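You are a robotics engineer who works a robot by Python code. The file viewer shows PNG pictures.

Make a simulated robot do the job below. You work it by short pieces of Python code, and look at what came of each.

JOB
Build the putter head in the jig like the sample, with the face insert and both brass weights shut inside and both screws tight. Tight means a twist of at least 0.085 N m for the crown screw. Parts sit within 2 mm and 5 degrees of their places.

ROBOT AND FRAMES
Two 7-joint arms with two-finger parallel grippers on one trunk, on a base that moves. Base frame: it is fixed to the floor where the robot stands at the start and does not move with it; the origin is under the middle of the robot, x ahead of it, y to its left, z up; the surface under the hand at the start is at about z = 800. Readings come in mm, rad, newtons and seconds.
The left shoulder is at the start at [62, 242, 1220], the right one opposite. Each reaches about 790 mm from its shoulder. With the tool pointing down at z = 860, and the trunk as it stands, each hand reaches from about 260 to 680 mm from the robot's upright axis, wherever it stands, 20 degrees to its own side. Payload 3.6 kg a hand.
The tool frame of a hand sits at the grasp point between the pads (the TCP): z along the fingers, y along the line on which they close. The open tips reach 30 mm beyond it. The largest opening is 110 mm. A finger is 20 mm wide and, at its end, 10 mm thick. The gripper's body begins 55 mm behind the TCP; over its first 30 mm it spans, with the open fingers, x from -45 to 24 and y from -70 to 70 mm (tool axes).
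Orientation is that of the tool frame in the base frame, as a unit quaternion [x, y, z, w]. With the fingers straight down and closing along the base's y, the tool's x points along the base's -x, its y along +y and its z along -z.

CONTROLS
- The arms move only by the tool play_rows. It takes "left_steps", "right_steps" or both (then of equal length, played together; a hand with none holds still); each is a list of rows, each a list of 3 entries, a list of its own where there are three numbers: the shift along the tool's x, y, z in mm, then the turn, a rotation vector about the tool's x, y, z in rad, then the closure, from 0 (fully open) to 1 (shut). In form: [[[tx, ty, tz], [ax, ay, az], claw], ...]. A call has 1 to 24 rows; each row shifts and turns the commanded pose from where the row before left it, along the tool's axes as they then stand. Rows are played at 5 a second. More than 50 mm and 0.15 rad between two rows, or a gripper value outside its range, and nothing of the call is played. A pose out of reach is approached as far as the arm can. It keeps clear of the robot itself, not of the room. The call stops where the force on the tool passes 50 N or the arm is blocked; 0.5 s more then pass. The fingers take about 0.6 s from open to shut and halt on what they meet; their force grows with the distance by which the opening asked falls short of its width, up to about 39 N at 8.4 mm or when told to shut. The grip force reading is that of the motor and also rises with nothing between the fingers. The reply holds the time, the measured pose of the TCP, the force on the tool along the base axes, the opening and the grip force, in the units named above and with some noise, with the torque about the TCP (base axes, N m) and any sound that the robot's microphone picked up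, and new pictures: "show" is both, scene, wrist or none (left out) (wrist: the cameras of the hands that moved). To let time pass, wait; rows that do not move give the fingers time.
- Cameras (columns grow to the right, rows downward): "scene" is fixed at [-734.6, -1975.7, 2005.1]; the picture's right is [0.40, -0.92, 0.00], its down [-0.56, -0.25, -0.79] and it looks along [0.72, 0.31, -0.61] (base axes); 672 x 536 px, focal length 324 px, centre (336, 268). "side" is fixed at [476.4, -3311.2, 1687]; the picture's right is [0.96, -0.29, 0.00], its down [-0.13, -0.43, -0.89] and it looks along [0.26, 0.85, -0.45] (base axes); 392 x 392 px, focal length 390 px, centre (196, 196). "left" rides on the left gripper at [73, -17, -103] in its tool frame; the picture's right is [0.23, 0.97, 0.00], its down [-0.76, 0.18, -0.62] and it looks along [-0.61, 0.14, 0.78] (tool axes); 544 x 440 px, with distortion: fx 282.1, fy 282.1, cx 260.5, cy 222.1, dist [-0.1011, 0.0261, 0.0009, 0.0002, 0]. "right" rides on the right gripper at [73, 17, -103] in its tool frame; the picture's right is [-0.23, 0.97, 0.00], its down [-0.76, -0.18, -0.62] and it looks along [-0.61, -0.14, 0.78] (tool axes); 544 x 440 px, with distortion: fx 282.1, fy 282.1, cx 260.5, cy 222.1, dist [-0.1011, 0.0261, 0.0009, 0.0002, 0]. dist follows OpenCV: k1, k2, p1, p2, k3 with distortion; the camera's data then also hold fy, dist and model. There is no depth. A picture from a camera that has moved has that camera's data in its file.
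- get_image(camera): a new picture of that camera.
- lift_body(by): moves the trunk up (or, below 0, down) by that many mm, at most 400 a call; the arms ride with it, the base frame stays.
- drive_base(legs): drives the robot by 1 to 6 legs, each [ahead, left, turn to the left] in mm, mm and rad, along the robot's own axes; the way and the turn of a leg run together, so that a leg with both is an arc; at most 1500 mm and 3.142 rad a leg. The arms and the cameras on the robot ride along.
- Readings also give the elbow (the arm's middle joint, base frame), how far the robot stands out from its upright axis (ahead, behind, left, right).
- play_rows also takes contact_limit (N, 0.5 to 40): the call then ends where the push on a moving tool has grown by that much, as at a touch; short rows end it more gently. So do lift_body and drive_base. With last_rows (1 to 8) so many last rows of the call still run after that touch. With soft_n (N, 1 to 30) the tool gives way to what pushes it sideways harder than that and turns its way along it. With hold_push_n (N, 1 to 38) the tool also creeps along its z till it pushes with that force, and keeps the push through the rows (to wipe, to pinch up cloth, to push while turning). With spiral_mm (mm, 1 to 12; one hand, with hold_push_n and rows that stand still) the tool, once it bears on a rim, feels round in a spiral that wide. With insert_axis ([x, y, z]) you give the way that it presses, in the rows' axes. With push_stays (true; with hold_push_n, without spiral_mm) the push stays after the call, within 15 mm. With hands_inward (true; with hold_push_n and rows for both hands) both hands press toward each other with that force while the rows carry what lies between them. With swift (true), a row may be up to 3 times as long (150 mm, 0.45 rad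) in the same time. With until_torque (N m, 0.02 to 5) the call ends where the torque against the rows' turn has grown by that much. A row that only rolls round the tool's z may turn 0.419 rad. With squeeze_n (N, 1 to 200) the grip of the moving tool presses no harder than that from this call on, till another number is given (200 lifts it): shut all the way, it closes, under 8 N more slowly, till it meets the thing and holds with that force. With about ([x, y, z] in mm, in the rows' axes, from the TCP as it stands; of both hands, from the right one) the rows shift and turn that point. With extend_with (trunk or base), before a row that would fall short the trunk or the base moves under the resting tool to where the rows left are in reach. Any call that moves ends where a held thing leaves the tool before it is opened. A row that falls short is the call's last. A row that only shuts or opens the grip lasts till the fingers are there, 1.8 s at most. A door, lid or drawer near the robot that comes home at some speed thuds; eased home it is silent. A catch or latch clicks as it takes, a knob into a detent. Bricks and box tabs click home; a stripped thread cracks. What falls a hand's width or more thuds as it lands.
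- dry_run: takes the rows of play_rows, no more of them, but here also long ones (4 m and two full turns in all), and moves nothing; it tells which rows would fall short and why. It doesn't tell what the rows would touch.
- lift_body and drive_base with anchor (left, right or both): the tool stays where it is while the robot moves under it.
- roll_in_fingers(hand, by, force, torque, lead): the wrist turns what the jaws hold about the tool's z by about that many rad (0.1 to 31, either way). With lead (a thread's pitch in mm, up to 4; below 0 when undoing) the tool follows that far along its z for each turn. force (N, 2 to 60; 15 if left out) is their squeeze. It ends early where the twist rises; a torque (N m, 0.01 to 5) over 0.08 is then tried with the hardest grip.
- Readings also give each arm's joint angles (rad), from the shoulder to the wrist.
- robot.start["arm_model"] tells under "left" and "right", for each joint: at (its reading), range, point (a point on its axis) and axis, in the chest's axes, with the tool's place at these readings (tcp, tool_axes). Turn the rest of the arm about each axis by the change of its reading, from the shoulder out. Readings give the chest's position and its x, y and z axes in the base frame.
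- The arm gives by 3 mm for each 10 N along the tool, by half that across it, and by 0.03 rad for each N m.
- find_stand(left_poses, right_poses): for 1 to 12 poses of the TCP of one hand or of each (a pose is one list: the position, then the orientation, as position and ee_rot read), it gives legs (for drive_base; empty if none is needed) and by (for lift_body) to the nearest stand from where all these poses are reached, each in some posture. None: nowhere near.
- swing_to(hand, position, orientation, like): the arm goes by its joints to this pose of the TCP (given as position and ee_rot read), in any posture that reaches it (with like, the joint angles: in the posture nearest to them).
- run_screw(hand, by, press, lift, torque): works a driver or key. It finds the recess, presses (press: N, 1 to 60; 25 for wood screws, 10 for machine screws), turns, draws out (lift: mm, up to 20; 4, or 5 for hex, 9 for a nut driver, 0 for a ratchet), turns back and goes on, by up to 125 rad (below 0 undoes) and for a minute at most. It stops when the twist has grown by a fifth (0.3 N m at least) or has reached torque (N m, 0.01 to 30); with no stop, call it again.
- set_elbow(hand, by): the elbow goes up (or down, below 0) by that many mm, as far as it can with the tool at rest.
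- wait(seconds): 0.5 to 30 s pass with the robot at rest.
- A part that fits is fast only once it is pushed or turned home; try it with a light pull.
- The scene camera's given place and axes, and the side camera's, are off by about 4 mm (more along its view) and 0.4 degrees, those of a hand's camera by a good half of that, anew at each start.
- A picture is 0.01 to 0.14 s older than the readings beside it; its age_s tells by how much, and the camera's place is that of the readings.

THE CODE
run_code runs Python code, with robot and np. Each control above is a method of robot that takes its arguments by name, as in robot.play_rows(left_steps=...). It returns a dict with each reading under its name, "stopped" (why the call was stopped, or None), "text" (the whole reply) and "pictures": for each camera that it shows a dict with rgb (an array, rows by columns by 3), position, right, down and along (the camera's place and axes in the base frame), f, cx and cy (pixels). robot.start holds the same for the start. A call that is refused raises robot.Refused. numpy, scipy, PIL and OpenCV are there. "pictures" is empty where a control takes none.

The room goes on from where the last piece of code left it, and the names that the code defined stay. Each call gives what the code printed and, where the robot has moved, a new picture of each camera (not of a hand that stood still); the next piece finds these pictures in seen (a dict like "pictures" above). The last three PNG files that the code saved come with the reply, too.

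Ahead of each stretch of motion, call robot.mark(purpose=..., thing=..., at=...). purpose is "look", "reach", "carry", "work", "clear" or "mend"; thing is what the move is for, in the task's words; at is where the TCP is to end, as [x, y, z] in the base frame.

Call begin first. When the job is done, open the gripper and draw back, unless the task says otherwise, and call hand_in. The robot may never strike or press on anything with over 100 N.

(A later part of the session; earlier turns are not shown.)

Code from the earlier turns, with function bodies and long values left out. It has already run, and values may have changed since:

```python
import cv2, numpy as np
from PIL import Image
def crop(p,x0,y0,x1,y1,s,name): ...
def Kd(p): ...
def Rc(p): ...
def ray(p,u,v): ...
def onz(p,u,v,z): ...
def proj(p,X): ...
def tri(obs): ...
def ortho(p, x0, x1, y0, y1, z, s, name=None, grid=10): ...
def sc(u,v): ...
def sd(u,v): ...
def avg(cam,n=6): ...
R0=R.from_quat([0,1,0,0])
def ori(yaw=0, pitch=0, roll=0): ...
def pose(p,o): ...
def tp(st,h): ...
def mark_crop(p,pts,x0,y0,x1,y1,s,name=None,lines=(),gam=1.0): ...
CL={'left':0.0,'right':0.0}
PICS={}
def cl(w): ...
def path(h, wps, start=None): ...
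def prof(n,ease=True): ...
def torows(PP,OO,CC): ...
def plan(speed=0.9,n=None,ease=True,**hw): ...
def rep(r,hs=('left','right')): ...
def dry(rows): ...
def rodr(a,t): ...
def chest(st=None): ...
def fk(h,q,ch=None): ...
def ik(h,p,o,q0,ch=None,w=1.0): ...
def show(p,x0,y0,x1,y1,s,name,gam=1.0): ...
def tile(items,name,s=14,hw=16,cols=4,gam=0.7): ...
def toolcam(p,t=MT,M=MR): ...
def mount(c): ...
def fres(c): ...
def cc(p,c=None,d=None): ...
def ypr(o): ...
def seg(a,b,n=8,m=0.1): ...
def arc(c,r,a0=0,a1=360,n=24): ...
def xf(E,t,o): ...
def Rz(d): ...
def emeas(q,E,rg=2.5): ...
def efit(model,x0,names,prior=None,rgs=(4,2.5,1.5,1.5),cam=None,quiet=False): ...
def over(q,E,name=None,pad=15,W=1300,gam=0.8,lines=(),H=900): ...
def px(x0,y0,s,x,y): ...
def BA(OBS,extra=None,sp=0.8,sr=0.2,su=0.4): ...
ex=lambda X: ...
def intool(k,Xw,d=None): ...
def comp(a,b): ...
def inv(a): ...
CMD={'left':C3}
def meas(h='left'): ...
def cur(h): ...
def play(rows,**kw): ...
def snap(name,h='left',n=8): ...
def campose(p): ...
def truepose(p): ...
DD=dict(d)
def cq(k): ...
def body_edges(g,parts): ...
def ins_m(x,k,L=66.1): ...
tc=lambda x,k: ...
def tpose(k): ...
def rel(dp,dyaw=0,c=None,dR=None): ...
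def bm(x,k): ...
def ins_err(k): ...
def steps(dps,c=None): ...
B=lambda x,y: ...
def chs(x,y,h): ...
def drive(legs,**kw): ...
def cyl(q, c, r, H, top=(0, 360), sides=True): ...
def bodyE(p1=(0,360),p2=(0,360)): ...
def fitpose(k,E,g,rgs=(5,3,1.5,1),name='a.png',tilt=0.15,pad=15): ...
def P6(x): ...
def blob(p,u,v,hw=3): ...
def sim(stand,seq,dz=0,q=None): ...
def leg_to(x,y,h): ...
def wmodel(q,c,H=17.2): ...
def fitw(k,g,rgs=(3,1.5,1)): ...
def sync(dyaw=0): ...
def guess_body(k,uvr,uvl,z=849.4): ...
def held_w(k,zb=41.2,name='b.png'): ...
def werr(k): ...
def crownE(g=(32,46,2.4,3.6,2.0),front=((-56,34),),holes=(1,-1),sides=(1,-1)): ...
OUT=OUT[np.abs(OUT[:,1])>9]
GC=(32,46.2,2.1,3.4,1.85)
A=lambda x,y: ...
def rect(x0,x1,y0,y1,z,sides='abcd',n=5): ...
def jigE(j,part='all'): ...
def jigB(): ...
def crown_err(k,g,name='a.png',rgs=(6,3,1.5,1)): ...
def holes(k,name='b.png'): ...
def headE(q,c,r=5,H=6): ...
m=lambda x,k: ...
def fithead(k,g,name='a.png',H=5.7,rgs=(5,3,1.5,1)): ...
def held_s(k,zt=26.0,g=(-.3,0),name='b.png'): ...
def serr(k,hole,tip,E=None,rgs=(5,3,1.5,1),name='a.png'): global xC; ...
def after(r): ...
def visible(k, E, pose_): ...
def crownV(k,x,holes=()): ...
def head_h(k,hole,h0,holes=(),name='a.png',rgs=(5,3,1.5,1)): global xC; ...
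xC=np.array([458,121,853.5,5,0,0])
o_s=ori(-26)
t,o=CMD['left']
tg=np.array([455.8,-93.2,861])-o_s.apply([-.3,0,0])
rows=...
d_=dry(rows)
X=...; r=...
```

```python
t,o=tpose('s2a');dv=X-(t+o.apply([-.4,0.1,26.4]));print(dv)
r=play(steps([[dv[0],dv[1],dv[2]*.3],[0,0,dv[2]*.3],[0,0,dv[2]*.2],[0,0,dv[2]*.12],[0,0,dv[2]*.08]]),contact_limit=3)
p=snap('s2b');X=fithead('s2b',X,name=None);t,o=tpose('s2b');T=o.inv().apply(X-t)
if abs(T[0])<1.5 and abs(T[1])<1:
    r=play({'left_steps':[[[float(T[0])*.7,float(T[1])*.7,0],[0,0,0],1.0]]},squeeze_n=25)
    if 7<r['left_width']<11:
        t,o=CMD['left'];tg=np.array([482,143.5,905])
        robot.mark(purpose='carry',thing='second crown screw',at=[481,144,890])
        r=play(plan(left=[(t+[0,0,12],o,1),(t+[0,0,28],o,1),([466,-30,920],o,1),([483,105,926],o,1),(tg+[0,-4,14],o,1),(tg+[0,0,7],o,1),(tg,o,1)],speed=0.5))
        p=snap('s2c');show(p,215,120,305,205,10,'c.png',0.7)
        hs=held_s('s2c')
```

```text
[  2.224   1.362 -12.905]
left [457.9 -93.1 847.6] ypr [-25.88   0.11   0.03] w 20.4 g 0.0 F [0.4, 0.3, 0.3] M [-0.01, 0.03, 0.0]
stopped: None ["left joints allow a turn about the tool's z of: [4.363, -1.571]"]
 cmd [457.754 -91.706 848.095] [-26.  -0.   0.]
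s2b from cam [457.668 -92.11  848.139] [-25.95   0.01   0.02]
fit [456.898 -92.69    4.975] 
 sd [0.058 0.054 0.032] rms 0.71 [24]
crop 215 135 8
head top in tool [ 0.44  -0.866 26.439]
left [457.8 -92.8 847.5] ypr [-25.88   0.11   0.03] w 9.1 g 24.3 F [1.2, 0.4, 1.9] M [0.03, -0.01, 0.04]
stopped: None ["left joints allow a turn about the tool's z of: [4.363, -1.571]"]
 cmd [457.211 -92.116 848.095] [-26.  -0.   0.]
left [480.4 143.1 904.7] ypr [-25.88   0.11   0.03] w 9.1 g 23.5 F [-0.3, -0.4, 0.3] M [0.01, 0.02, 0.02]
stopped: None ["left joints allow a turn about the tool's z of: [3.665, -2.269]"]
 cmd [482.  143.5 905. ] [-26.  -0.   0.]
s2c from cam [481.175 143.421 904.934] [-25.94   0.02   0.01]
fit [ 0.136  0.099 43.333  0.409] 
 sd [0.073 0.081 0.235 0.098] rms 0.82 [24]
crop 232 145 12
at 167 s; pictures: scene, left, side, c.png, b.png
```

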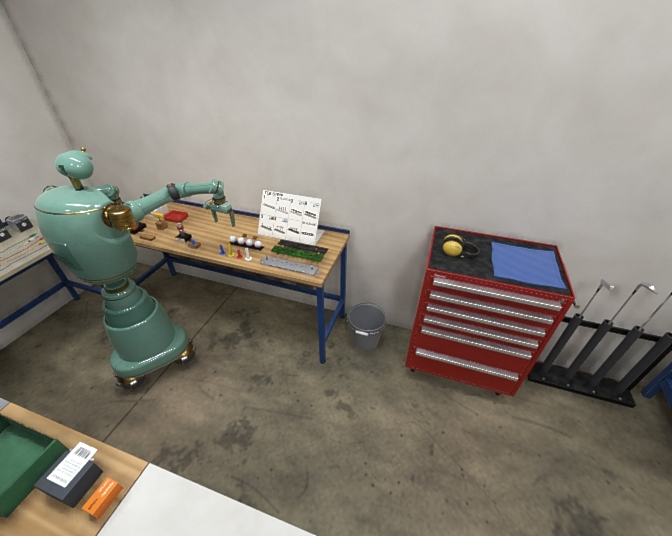

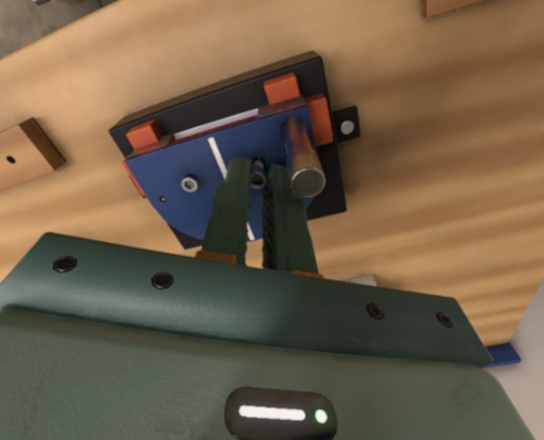

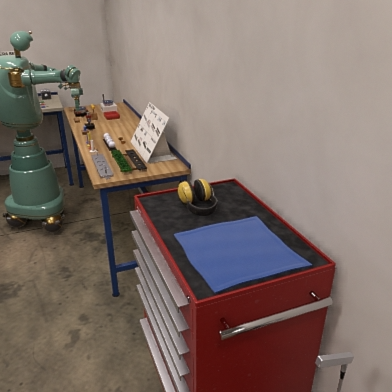

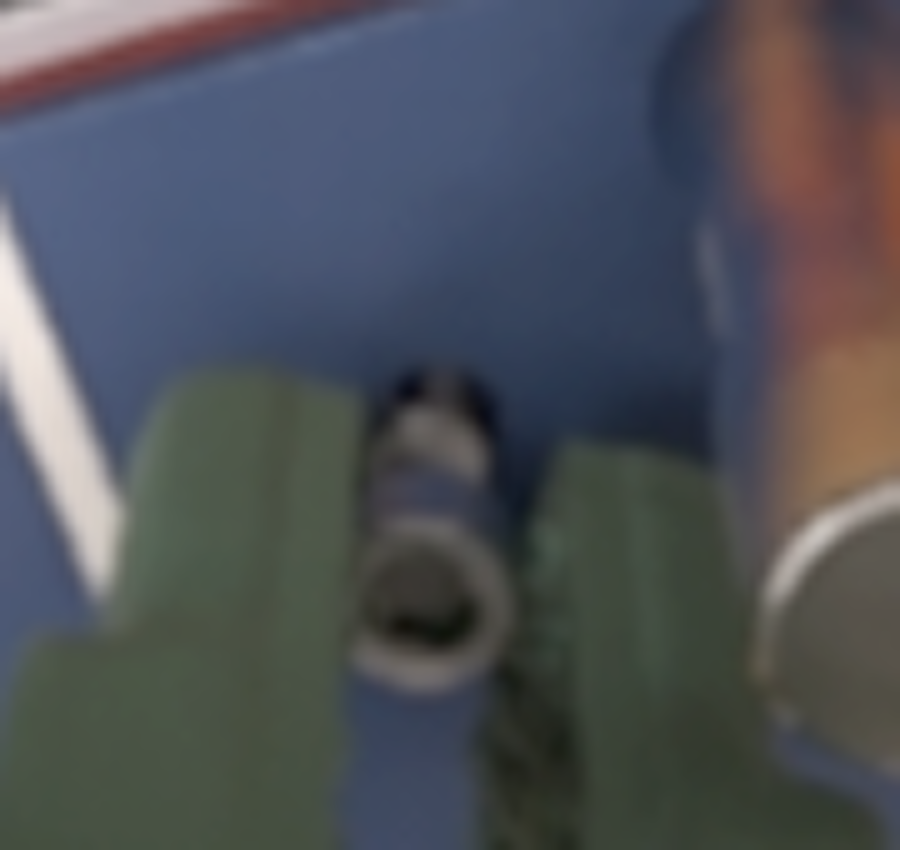

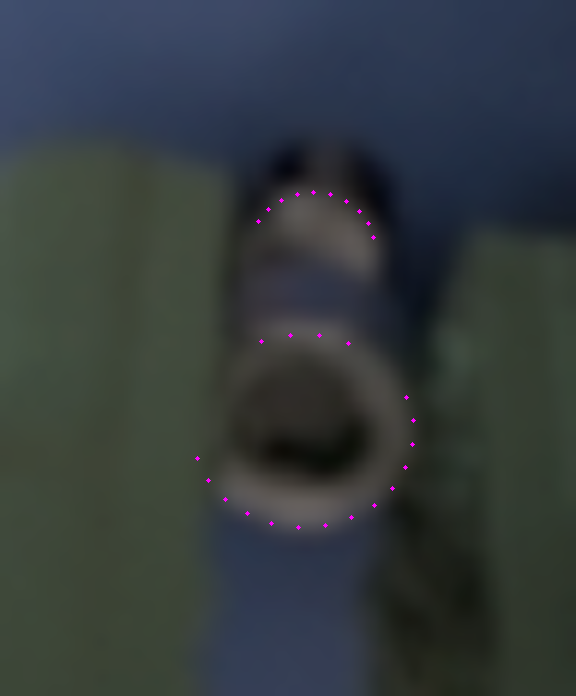

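```python
tip=np.array([0.25,0.3,43.5])
def CL2(k,hole=True):
    E=[crownV(k,xC),seg([0,-56,0],[0,40,0],20,.03)]
    if hole: E.append(arc([24.1,22,0],3.5,100,215,8))
    return np.vstack(E)
xC=np.array([458.3,120.5,854,4.1,0,0]);e=serr('s2c',22,tip,CL2('s2c'),rgs=(4,2,1.5,1))
if np.abs(e[:2]).max()<3:
    dz=e[2]+1.8
    r=play(steps([[e[0]*.6,e[1]*.6,dz*.35],[e[0]*.4,e[1]*.4,dz*.35],[0,0,dz*.3]]))
    p=snap('s2d');e=serr('s2d',22,tip,CL2('s2d',False),rgs=(3,1.5,1),name=None);show(p,230,140,285,200,12,'b.png',0.5)
```

```text
fit [460.045 120.472 853.708   3.799  -0.037   0.198] 
 sd [0.084 0.073 0.213 0.082 0.136 0.126] rms 0.54 [55]
crop 112 98 6
err [ 1.539  0.218 -7.634]
left [481.3 143.3 899. ] ypr [-25.88   0.11   0.03] w 9.1 g 23.8 F [0.4, -0.4, 1.6] M [-0.01, -0.02, 0.01]
stopped: None ["left joints allow a turn about the tool's z of: [3.665, -2.269]"]
 cmd [483.539 143.717 899.166] [-26.  -0.   0.]
s2d from cam [482.561 143.623 899.142] [-25.93  -0.01   0.02]
fit [460.044 120.497 854.61    3.863  -0.035   0.139] 
 sd [0.083 0.078 0.207 0.089 0.14  0.133] rms 0.49 [41]
err [ 0.14   0.053 -0.964]
at 168 s; pictures: scene, left, side, a.png, b.png
```

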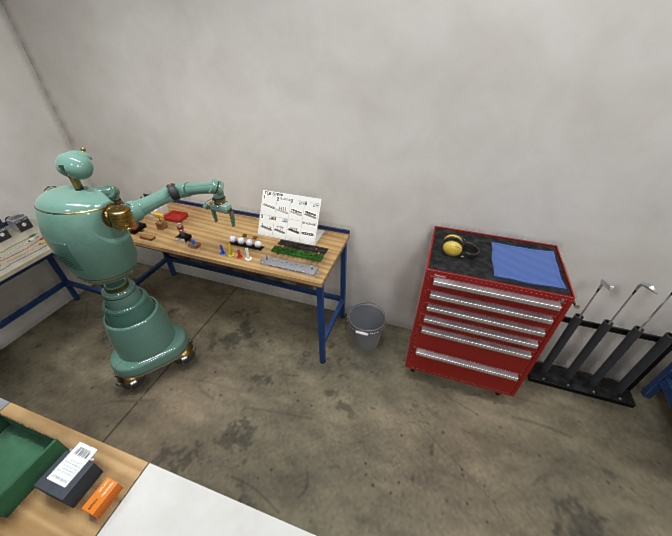

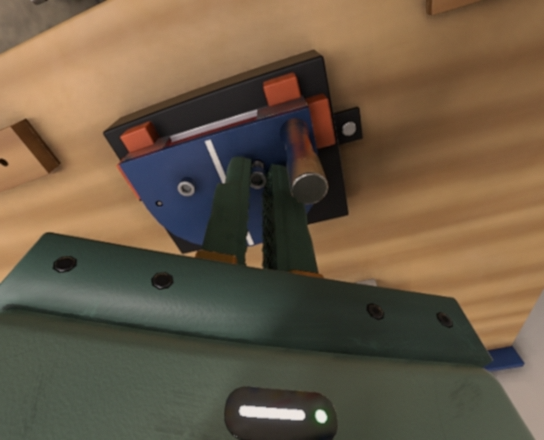

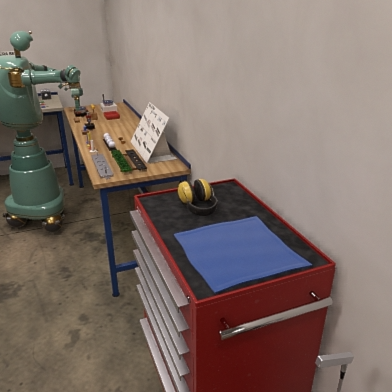

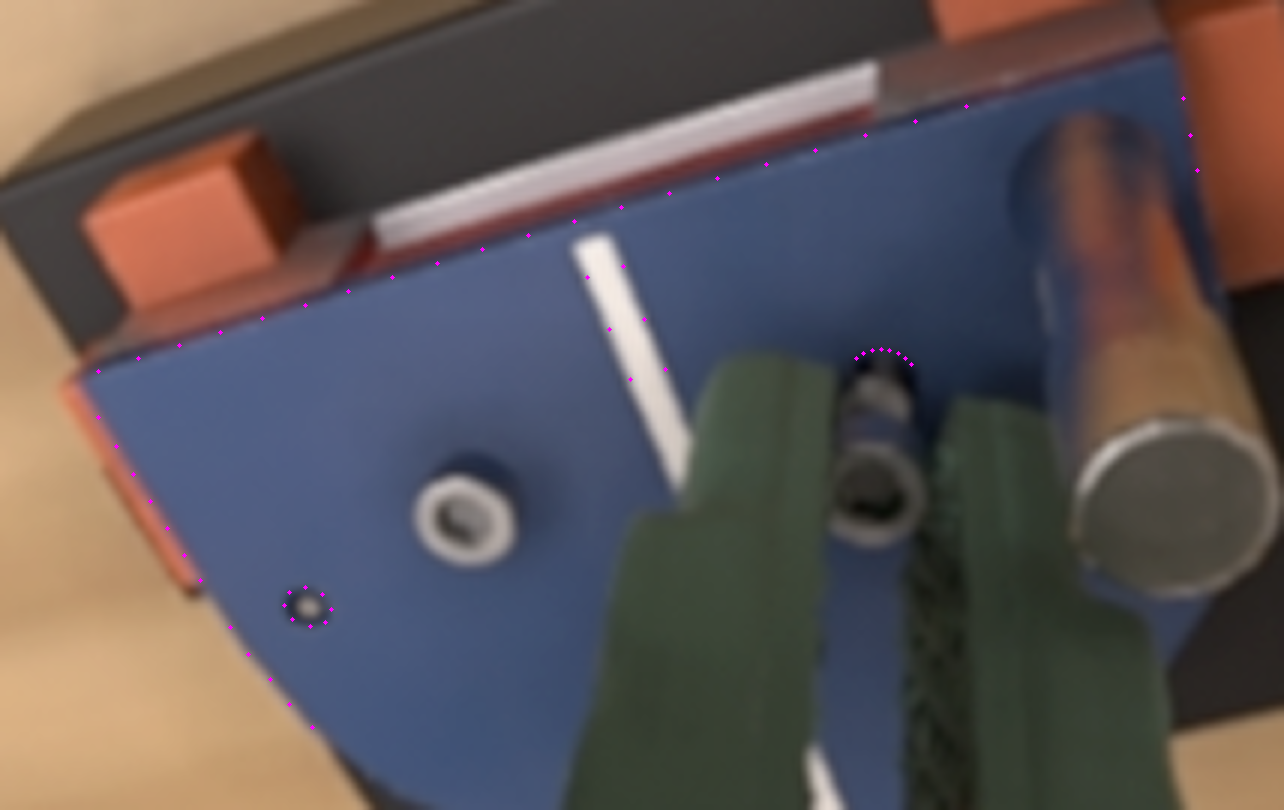

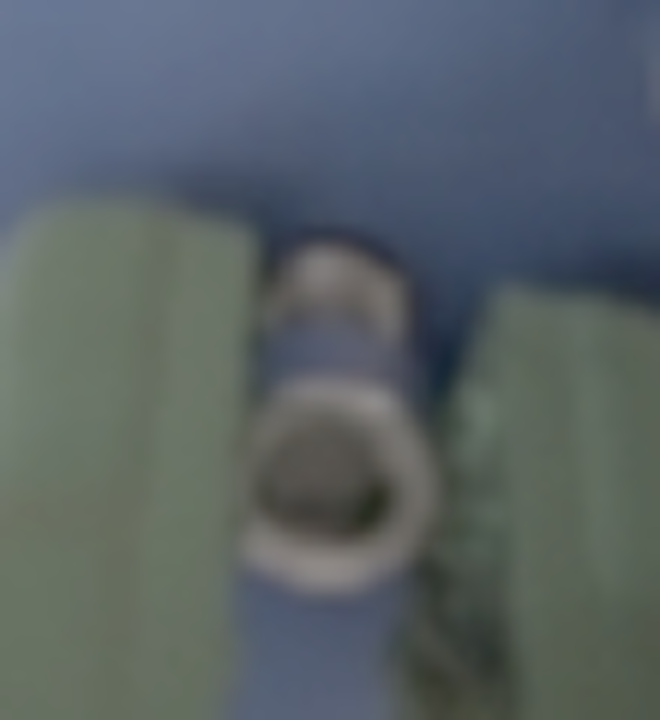

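```python
r=play(steps([[.1,.05,-1]]+[[0,0,-1]]*8),contact_limit=2.5)
p=snap('s2e');xC[:3]+=tpose('s2e')[0]-PICS['s2e']['tcp']-(tpose('s2d')[0]-PICS['s2d']['tcp'])
e=serr('s2e',22,tip,CL2('s2e',False),rgs=(5,3,1.5,1));show(p,230,140,285,200,12,'b.png',0.5)
t,o=tpose('s2e');print('hosel in tool',o.inv().apply(comp(P6(xC),([11,46.2,58],R0))[0]-t))
```

```text
left [482.  144.8 890.2] ypr [-25.88  -0.03   0.11] w 9.1 g 23.6 F [-1.7, -0.6, 0.2] M [0.01, 0.04, 0.04]
stopped: stopped in row 9 (left hand): the force on the tool changed by as much as was asked; the commanded pose now lies on the row's line, as far along as the tool got ["left joints allow a turn about the tool's z of: [3.665, -2.269]", "stopped in row 9 (left hand): the force on the tool changed by as much as was asked; the commanded pose now lies on the row's line, as far along as the tool got"]
 cmd [482.  144.8 890.2] [-26.  -0.   0.]
s2e from cam [481.988 144.702 890.181] [-25.95  -0.04   0.02]
fit [458.921 121.438 854.053   3.71    0.004   0.107] 
 sd [0.077 0.073 0.185 0.084 0.14  0.131] rms 0.44 [41]
crop 100 104 5
err [-0.331 -0.159  7.411]
hosel in tool [ 23.821  14.497 -21.936]
at 170 s; pictures: scene, left, side, a.png, b.png
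```

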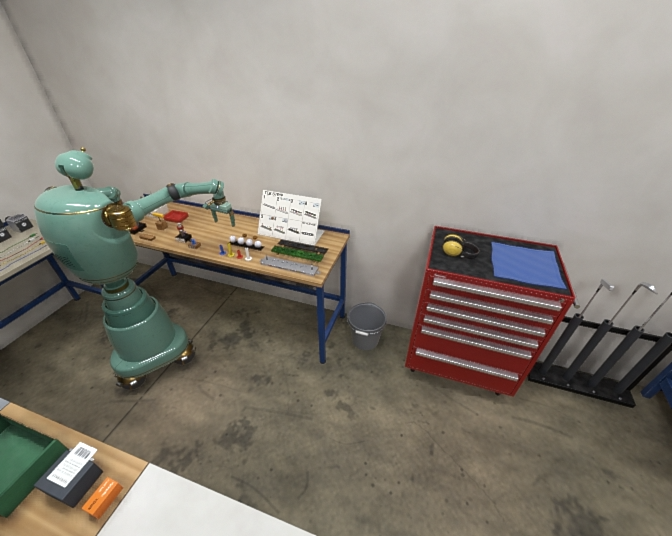

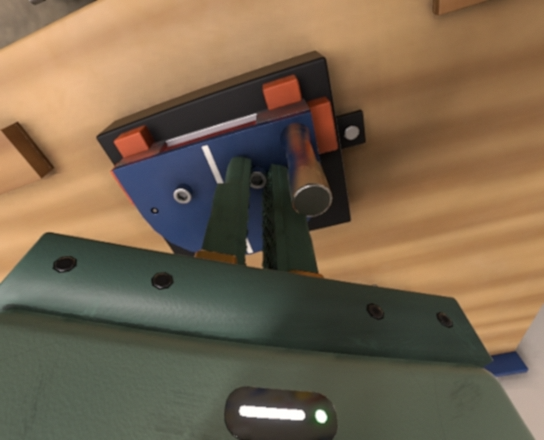

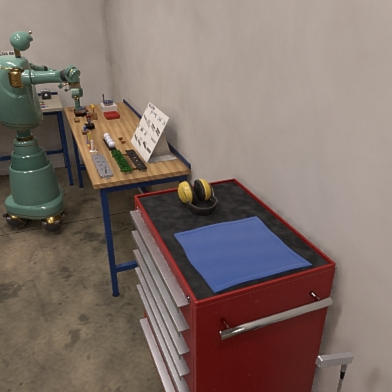

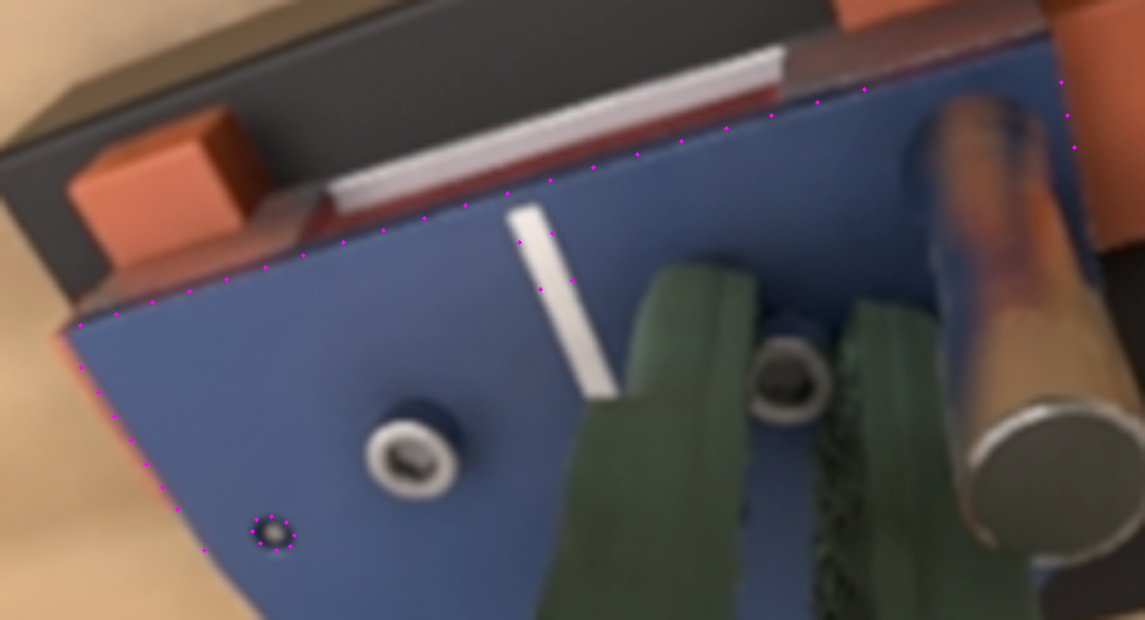

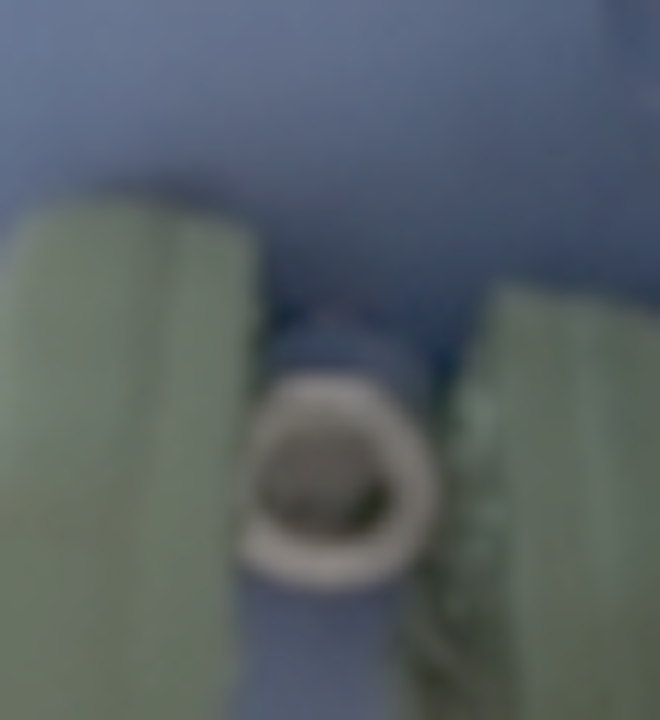

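```python
robot.mark(purpose='work',thing='second crown screw',at=[481.7,144.7,889.2])
o=CMD['left'][1];d0=o.inv().apply([-.4,-.15,-.6]).tolist()
rows=[[d0,[0,0,.07],1.0]]+[[[0,0,.05],[0,0,.14],1.0]]*7+[[[0,0,0.02],[0,0,.06],1.0]]
r=play({'left_steps':rows},until_torque=0.12)
if r['stopped'] is None:
    robot.mark(purpose='clear',thing='second crown screw',at=[484,138,935])
    rows=steps([[0,0,0],[0,0,0.5]],c=cl(22));CL['left']=cl(22)
    rows['left_steps']+=plan(left=[rel([0,0,14]),rel([3,-8,45],2,cl(30))],speed=0.5)['left_steps']
    r=play(rows);p=snap('s2f');head_h('s2f',22,9.8)
ortho(cq('cr3'),540,640,-130,20,922,8,'b.png',10)
```

```text
left [480.7 143.9 889.4] ypr [-89.51  -0.16  -0.32] w 9.1 g 23.8 F [-4.6, -1.0, 1.0] M [-0.02, 0.09, 0.0]
stopped: None ["left joints allow a turn about the tool's z of: [2.618, -3.316]"]
 cmd [481.6  144.65 889.23] [-89.6  -0.   -0. ]
left [485.6 134.4 934. ] ypr [-87.41  -0.24   0.09] w 29.9 g 0.1 F [0.0, -0.8, -0.1] M [-0.02, 0.0, -0.01]
stopped: None ["left joints allow a turn about the tool's z of: [2.793, -3.316]"]
 cmd [484.6  136.65 934.73] [-87.6  -0.   -0. ]
s2f from cam [484.671 136.113 934.619] [-87.51  -0.12   0.05]
fit [458.846 119.902 853.675   5.434  -0.045   0.1  ] 
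 sd [0.093 0.147 0.243 0.132 0.142 0.12 ] rms 0.89 [49]
fit [8.526 0.349 0.069] 
 sd [0.42  0.064 0.145] rms 0.77 [20]
crop 201 56 5
head height 8.53 top in tool [ 8.057 -3.294 72.374]
at 175 s; pictures: scene, left, side, a.png, b.png
```

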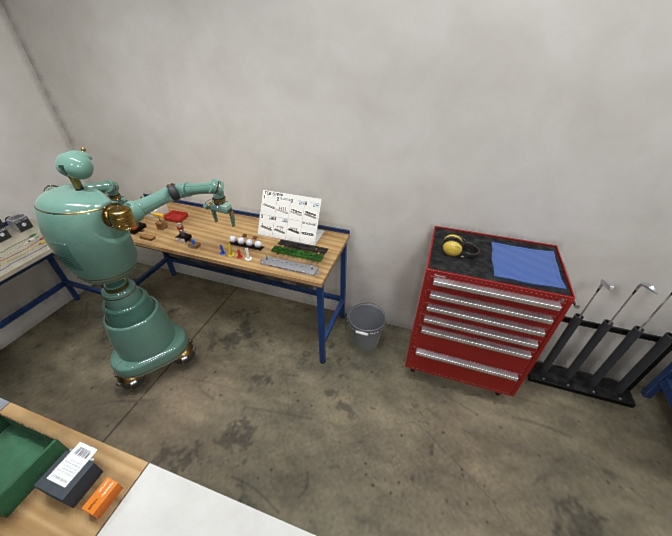

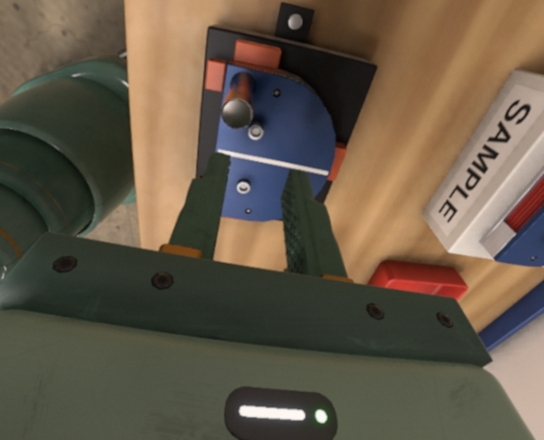

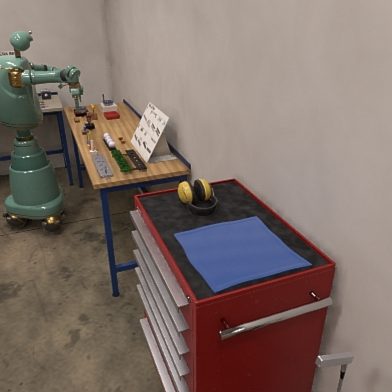

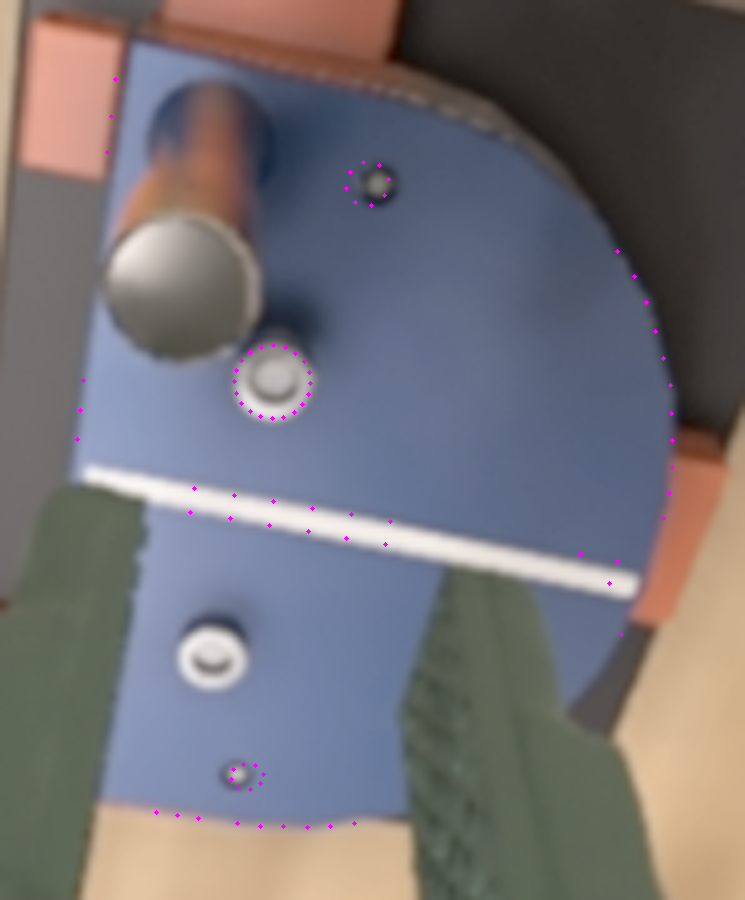

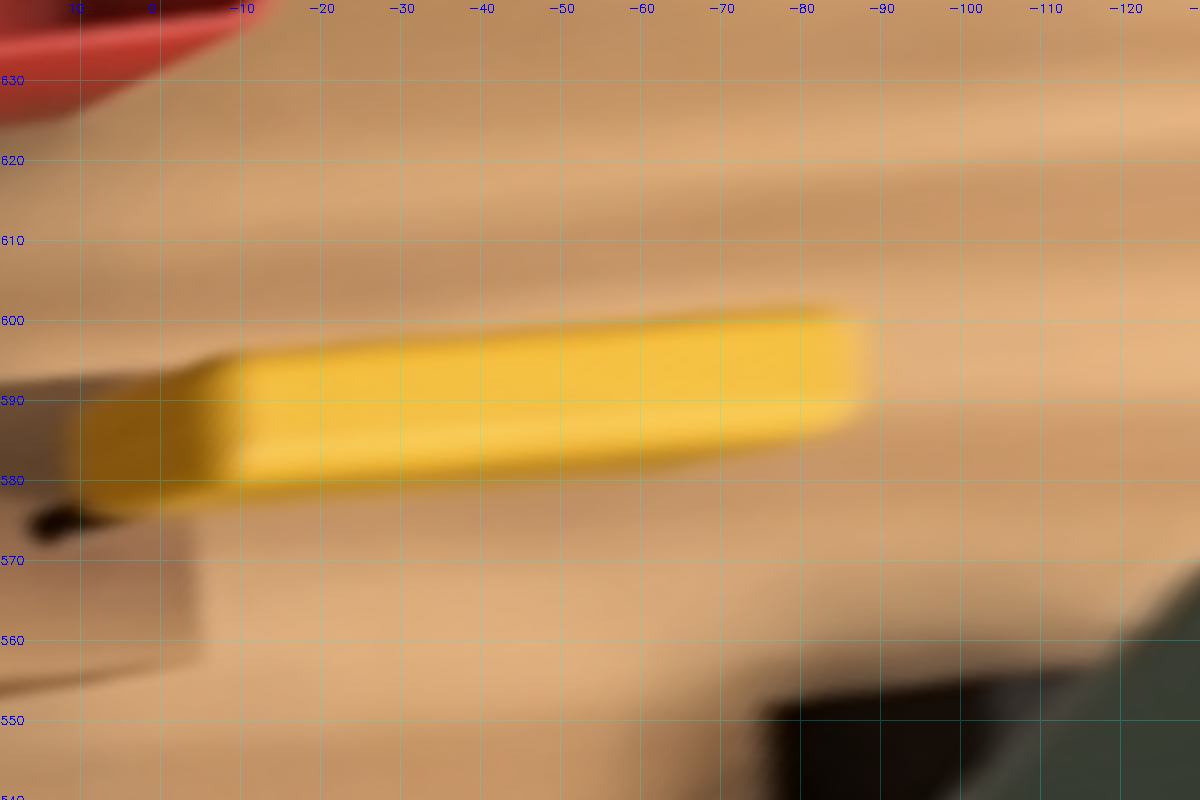

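```python
xC=np.array([459.3,120.6,854,3.6,0,0]);head_h('s2f',22,9.8,rgs=(2,1.5,1),name='c.png');head_h('s2f',-22,5.8,rgs=(1.5,1),name=None)
o_k=ori(-85.5)
rows=plan(left=[([505,100,965],ori(-87),cl(36)),([580,-30,972],o_k,cl(38)),([590,-54,963],o_k,cl(38))],speed=0.8);d_=dry(rows)
if 'every row' in d_['text']:
    robot.mark(purpose='reach',thing='hex key',at=[590,-54,918])
    r=play(rows);p=snap('k1');show(p,190,70,330,250,5,'a.png',0.8)
show(PICS['s1a'],380,170,544,420,4,'b.png',0.8)
```

```text
fit [458.554 121.069 854.001   3.449   0.022   0.081] 
 sd [0.095 0.145 0.239 0.119 0.135 0.115] rms 0.47 [49]
fit [ 8.87  -0.154 -0.018] 
 sd [0.42  0.064 0.144] rms 0.6 [20]
crop 201 55 4
head height 8.87 top in tool [ 8.323 -3.233 71.74 ]
fit [458.566 121.07  853.985   3.458   0.022   0.085] 
 sd [0.096 0.145 0.239 0.12  0.135 0.114] rms 0.48 [50]
fit [ 5.907 -0.126  0.003] 
 sd [0.277 0.069 0.148] rms 0.49 [20]
crop 201 55 4
head height 5.91 top in tool [-35.647  -2.461  74.693]
8 rows: every row is in reach
left [591.8 -55.9 963.3] ypr [-85.7    0.08   0.08] w 38.1 g 0.1 F [-0.2, -0.1, 1.2] M [0.0, 0.0, 0.0]
stopped: None ["left joints allow a turn about the tool's z of: [3.316, -3.316]"]
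 cmd [590. -54. 963.] [-85.5  -0.   -0. ]
k1 from cam [590.546 -54.484 963.221] [-85.57  -0.     0.03]
at 177 s; pictures: scene, left, side, c.png, a.png, b.png
```

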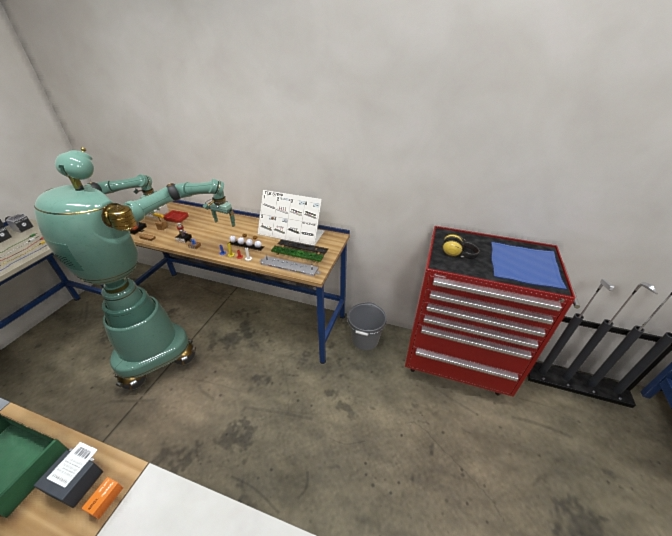

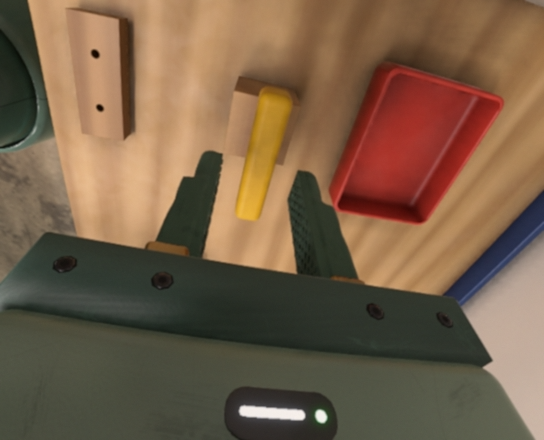

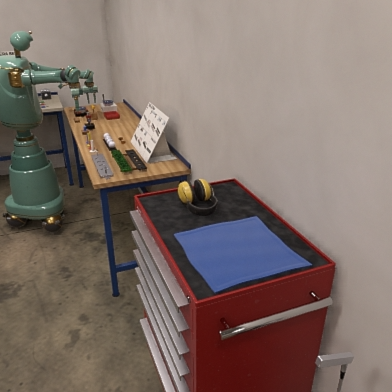

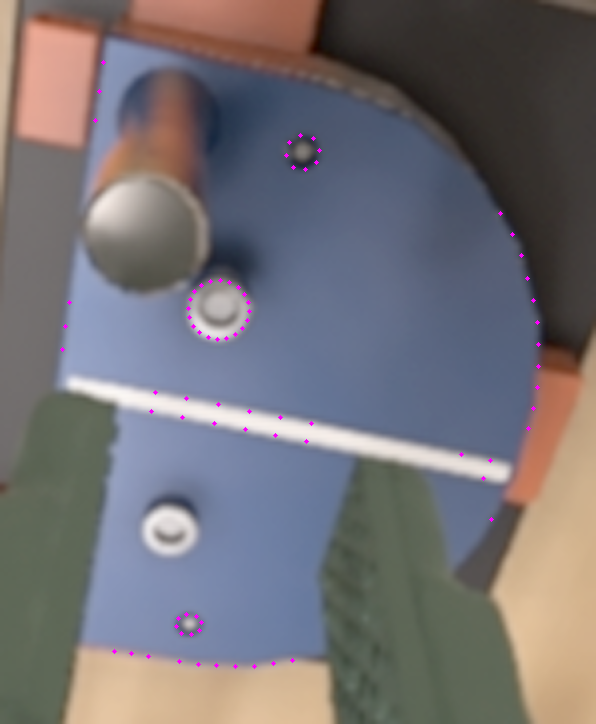

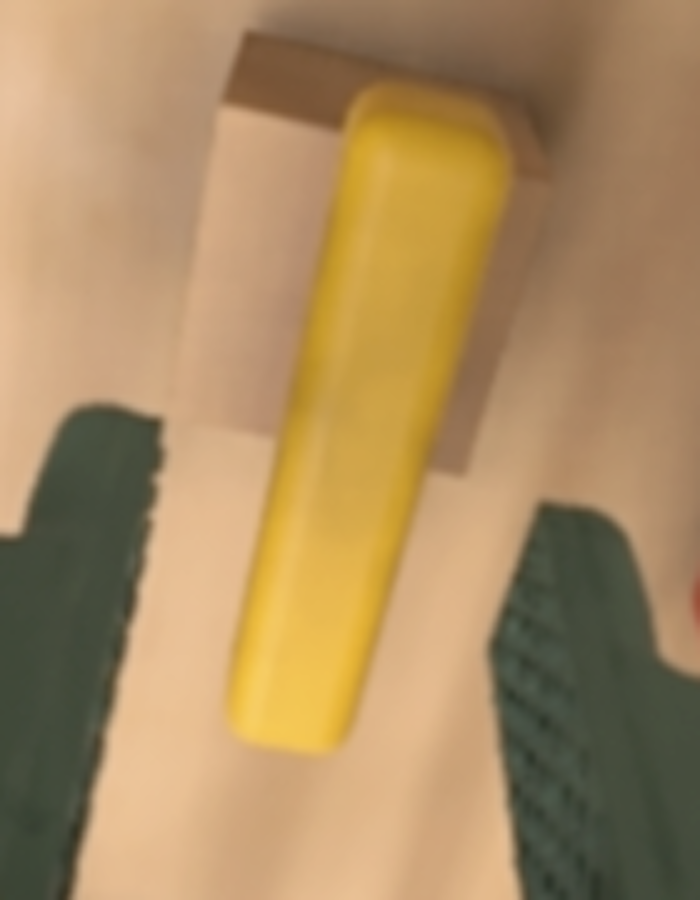

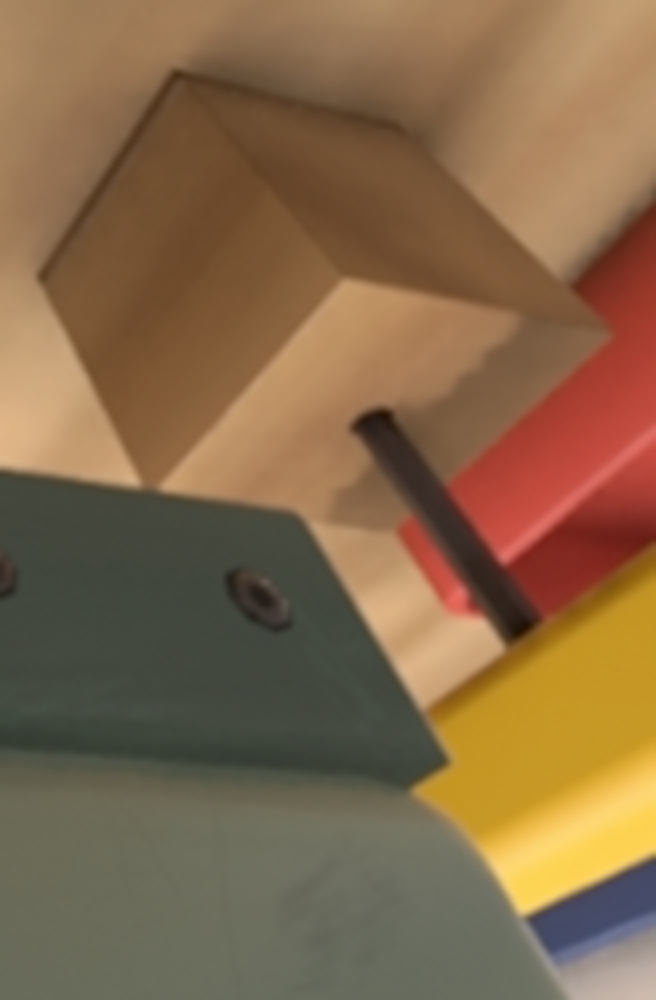

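```python
A=lambda x,y:px(190,70,5,x,y);B=lambda x,y:px(380,170,4,x,y)
cs=[tri([(cq('k1'),*A(*a)),(cq('s1a'),*B(*b))]) for a,b in (((221,102),(342,278)),((553,178),(614,332)),((168,418),(148,492)))];print(cs)
KB=(cs[1][0]+cs[2][0])/2;print('block centre',KB,'4th',onz(cq('k1'),*A(467,477),KB[2]))
def rbox_sil(q,x,L,W,H,rr,n=60):
    # silhouette points of a rounded box, x: top centre, yaw, tilts
    ps=P6(x);c=comp(inv(ps),(q['position'],R0))[0]+[0,0,H/2];h=np.array([W/2,L/2,H/2])-rr
    V=np.array([[a,b,d] for a in(-1,1) for b in(-1,1) for d in(-1,1)])*h
    E=[]
    for i in range(8):
        for j in range(i+1,8):
            if (V[i]!=V[j]).sum()!=1: continue
            ax=int(np.argmax(V[i]!=V[j]));oth=[a for a in range(3) if a!=ax]
            f=[np.sign(V[i][a])*(C0[id(q['rgb'])][a]-V[i][a])>0 for a in oth]
            if f[0]==f[1]: continue
            nn=np.cross(V[j]-V[i],c-V[i]);nn/=np.linalg.norm(nn);nn*=np.sign(nn@(V[i]+V[j]))
            E.append(seg(V[i]+rr*nn,V[j]+rr*nn,14 if ax==1 else 4,.05))
    E=np.vstack(E);E[:,2]-=H/2;return xf(E,*ps)
ks=['k1','cr3']
DD['cr3']=np.r_[onz(cq('k1'),*A(467,477),KB[2])*0,0,0,0]
# tie the far view to this one by the hole in the block
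hs_=proj(cq('cr3'),[[574.3,13.8,922]])[0];d3=KB-onz(cq('cr3'),*hs_,KB[2]);print('cr3 shift',d3);DD['cr3']=np.r_[d3,0,0,0]
x0=np.array([591,-54,916,4.4,0,0,80,17,18])
C0={id(PICS[k]['rgb']):comp(inv(P6(x0)),(cq(k)['position'],R0))[0]+[0,0,9] for k in ks}
m=lambda x,k:rbox_sil(cq(k),x,x[6],x[7],x[8],4.0)
xk=efit(m,x0,ks,prior=lambda x:x[4:6]/.7,rgs=(7,4,2,1.5,1),cam=lambda x,k:cq(k))
Image.fromarray(over(cq('k1'),m(xk,'k1'),None)).save('a.png');over(cq('cr3'),m(xk,'cr3'),'b.png')
sh=[np.array([KB,comp(P6(xk),([0,0,-xk[8]],R0))[0]])]
mark_crop(cq('s1a'),[KB],440,240,544,420,5,'c.png',sh+[xf(seg([-xk[7]/2+1.2,-30,-xk[8]+1.2],[-xk[7]/2+1.2,30,-xk[8]+1.2]),*P6(xk))[:,:3],xf(seg([xk[7]/2-1.2,-30,-1.2],[xk[7]/2-1.2,30,-1.2]),*P6(xk))[:,:3]])
```

```text
[(array([566.561, -35.916, 853.638]), [0.81, 0.81]), (array([615.37 , -31.143, 854.608]), [0.81, 0.81]), (array([571.093, -85.485, 852.645]), [0.0, 0.0])]
block centre [593.231 -58.314 853.627] 4th [620.819 -80.253 853.627]
cr3 shift [-1.813  2.057  0.   ]
fit [593.52  -58.084 913.467   4.727   0.336  -0.584  84.967  17.626  19.989] 
 sd [0.113 0.212 0.333 0.096 0.526 0.354 0.326 0.124 0.422] rms 0.61 [44, 38]
crop 219 70 5
crop 427 196 10
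at 177 s; pictures: a.png, b.png, c.png
```

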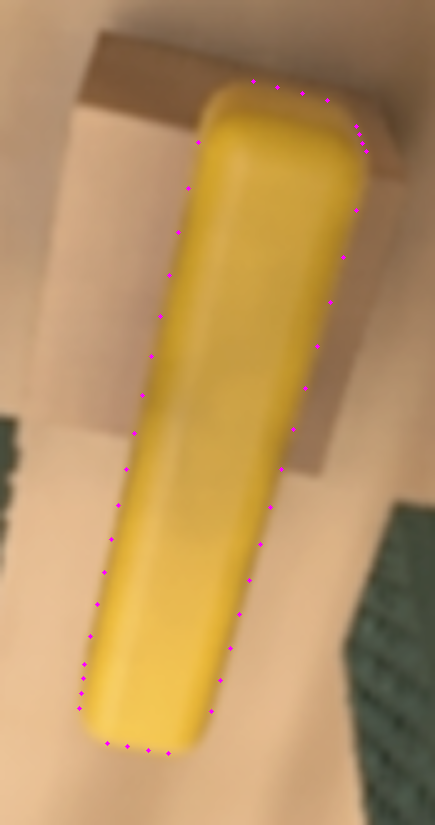

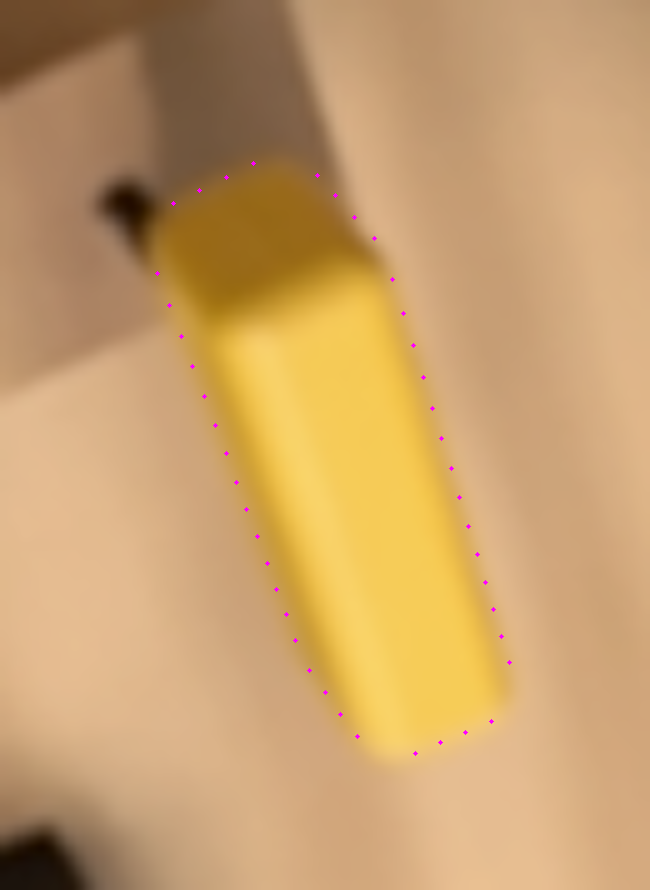

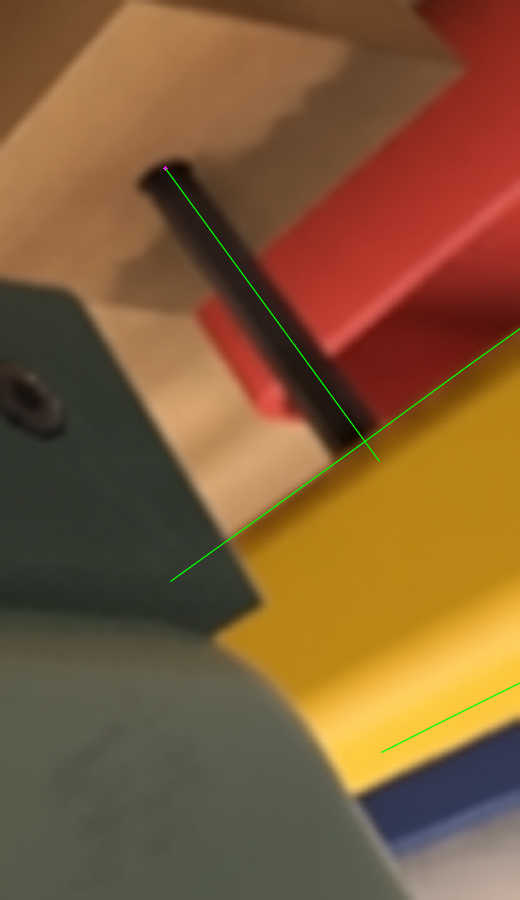

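```python
t,o=tpose('k1');dv=np.array([593.4,-58.2,914])-(t+o.apply([-.3,0,6.5]));print(dv)
r=play(plan(left=[rel([dv[0],dv[1],-12],.3,cl(32)),rel(dv,.3,cl(28))],speed=0.3))
p=snap('k2')
ks=['k1','k2']
def km(x,k):
    q=cq(k);C0[id(q['rgb'])]=comp(inv(P6(xk)),(q['position'],R0))[0]+[0,0,10];return rbox_sil(q,x,x[6],x[7],x[8],4.0)
x2=efit(km,xk,['k2'],prior=lambda x:np.r_[x[4:6]/.5,(x[6:]-xk[6:])/[.3,.2,.5],(x[2]-914)/1],rgs=(5,3,1.5,1),cam=lambda x,k:cq(k))
over(cq('k2'),km(x2,'k2'),'a.png');t,o=tpose('k2');print('handle top centre in tool',o.inv().apply(x2[:3]-t),'hole in tool',o.inv().apply(KB-t),ypr(o))
```

```text
[  2.827  -3.417 -42.721]
left [593.9 -58.  919.2] ypr [-85.22  -0.08  -0.08] w 28.1 g 0.0 F [-0.1, -0.5, -0.6] M [-0.02, -0.03, 0.0]
stopped: None ["left joints allow a turn about the tool's z of: [3.142, -2.967]"]
 cmd [592.827 -57.417 920.279] [-85.2  -0.   -0. ]
k2 from cam [593.078 -57.248 919.977] [-85.2   -0.07  -0.04]
fit [593.078 -58.283 915.137   4.789  -0.09   -0.516  85.143  17.56   19.881] 
 sd [0.119 0.256 0.463 0.084 0.401 0.387 0.277 0.102 0.408] rms 0.54 [41]
crop 209 86 4
handle top centre in tool [-1.037 -0.083  4.838] hole in tool [-1.153  0.107 66.349] [-85.2   -0.07  -0.04]
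at 178 s; pictures: scene, left, side, a.png
```

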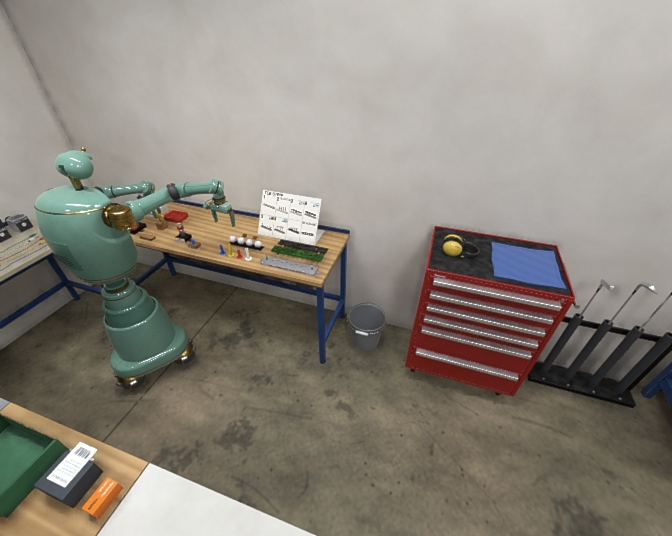

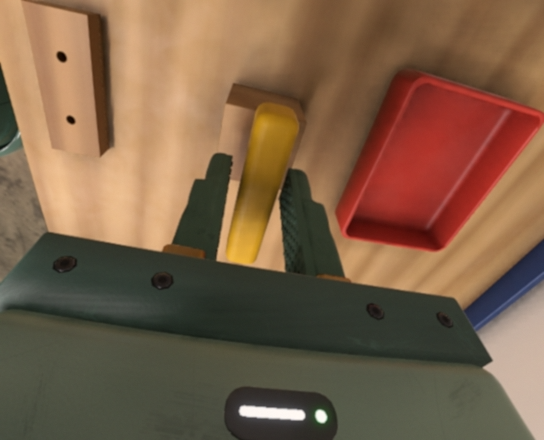

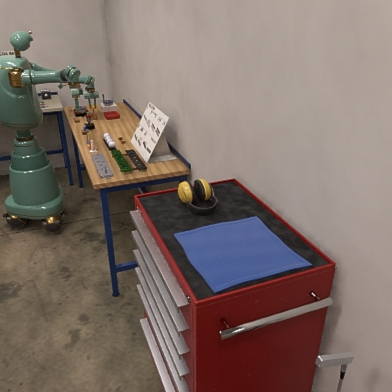

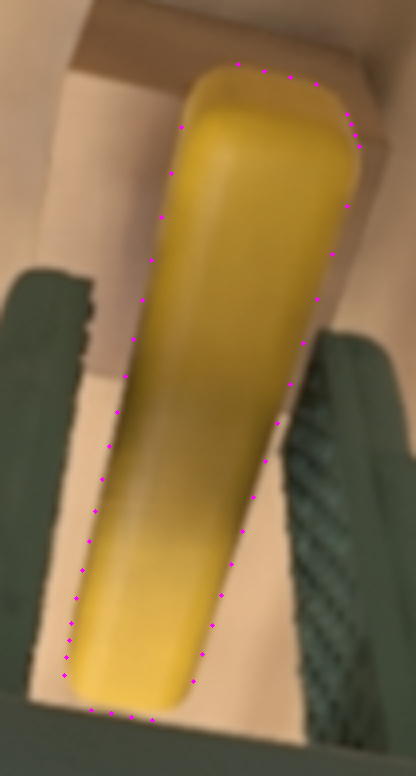

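```python
r=play({'left_steps':[[[-.4,0,0],[0,0,0],1.0]]},squeeze_n=200)
p=snap('k3');KEYPOSE=CMD['left'];KEYMEAS=meas()
SdA=avg('side',12);SA=avg('scene',12)
if 15<r['left_width']<20:
    robot.mark(purpose='carry',thing='hex key',at=[481.5,145,985])
    t,o=CMD['left']
    r=play(plan(left=[(t+[0,0,30],o,1),(t+[0,0,60],o,1),([585,-40,1003],o,1),([490,128,1006],o,1),([481.5,145,1000],o,1)],speed=0.42))
    p=snap('k4');show(p,190,20,350,180,6,'a.png',0.7)
    SdB=avg('side',12);SB=avg('scene',12)
    u,v=proj(SdB,[[481,145,910]])[0].astype(int)
    Image.fromarray(np.hstack([mark_crop(q,[],u-16,v-22,u+16,v+18,20,None) for q in (SdA,SdB)])).save('b.png')
```

```text
left [594.3 -58.  919.6] ypr [-85.22  -0.01  -0.16] w 17.0 g 38.5 F [0.8, 0.0, 0.1] M [-0.01, 0.02, 0.01]
stopped: None ["left joints allow a turn about the tool's z of: [3.142, -2.967]"]
 cmd [592.861 -57.816 920.279] [-85.2  -0.   -0. ]
k3 from cam [593.269 -57.485 920.133] [-85.2   -0.05  -0.06]
left [483.4 144.2 999.4] ypr [-85.22  -0.01  -0.16] w 17.0 g 39.1 F [-0.3, -0.5, -0.4] M [0.01, -0.01, 0.02]
stopped: None ["left joints allow a turn about the tool's z of: [3.316, -3.142]"]
 cmd [ 481.5  145.  1000. ] [-85.2  -0.   -0. ]
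k4 from cam [ 481.925  144.944 1000.014] [-85.2   -0.02  -0.05]
at 182 s; pictures: scene, left, side, a.png, b.png
```

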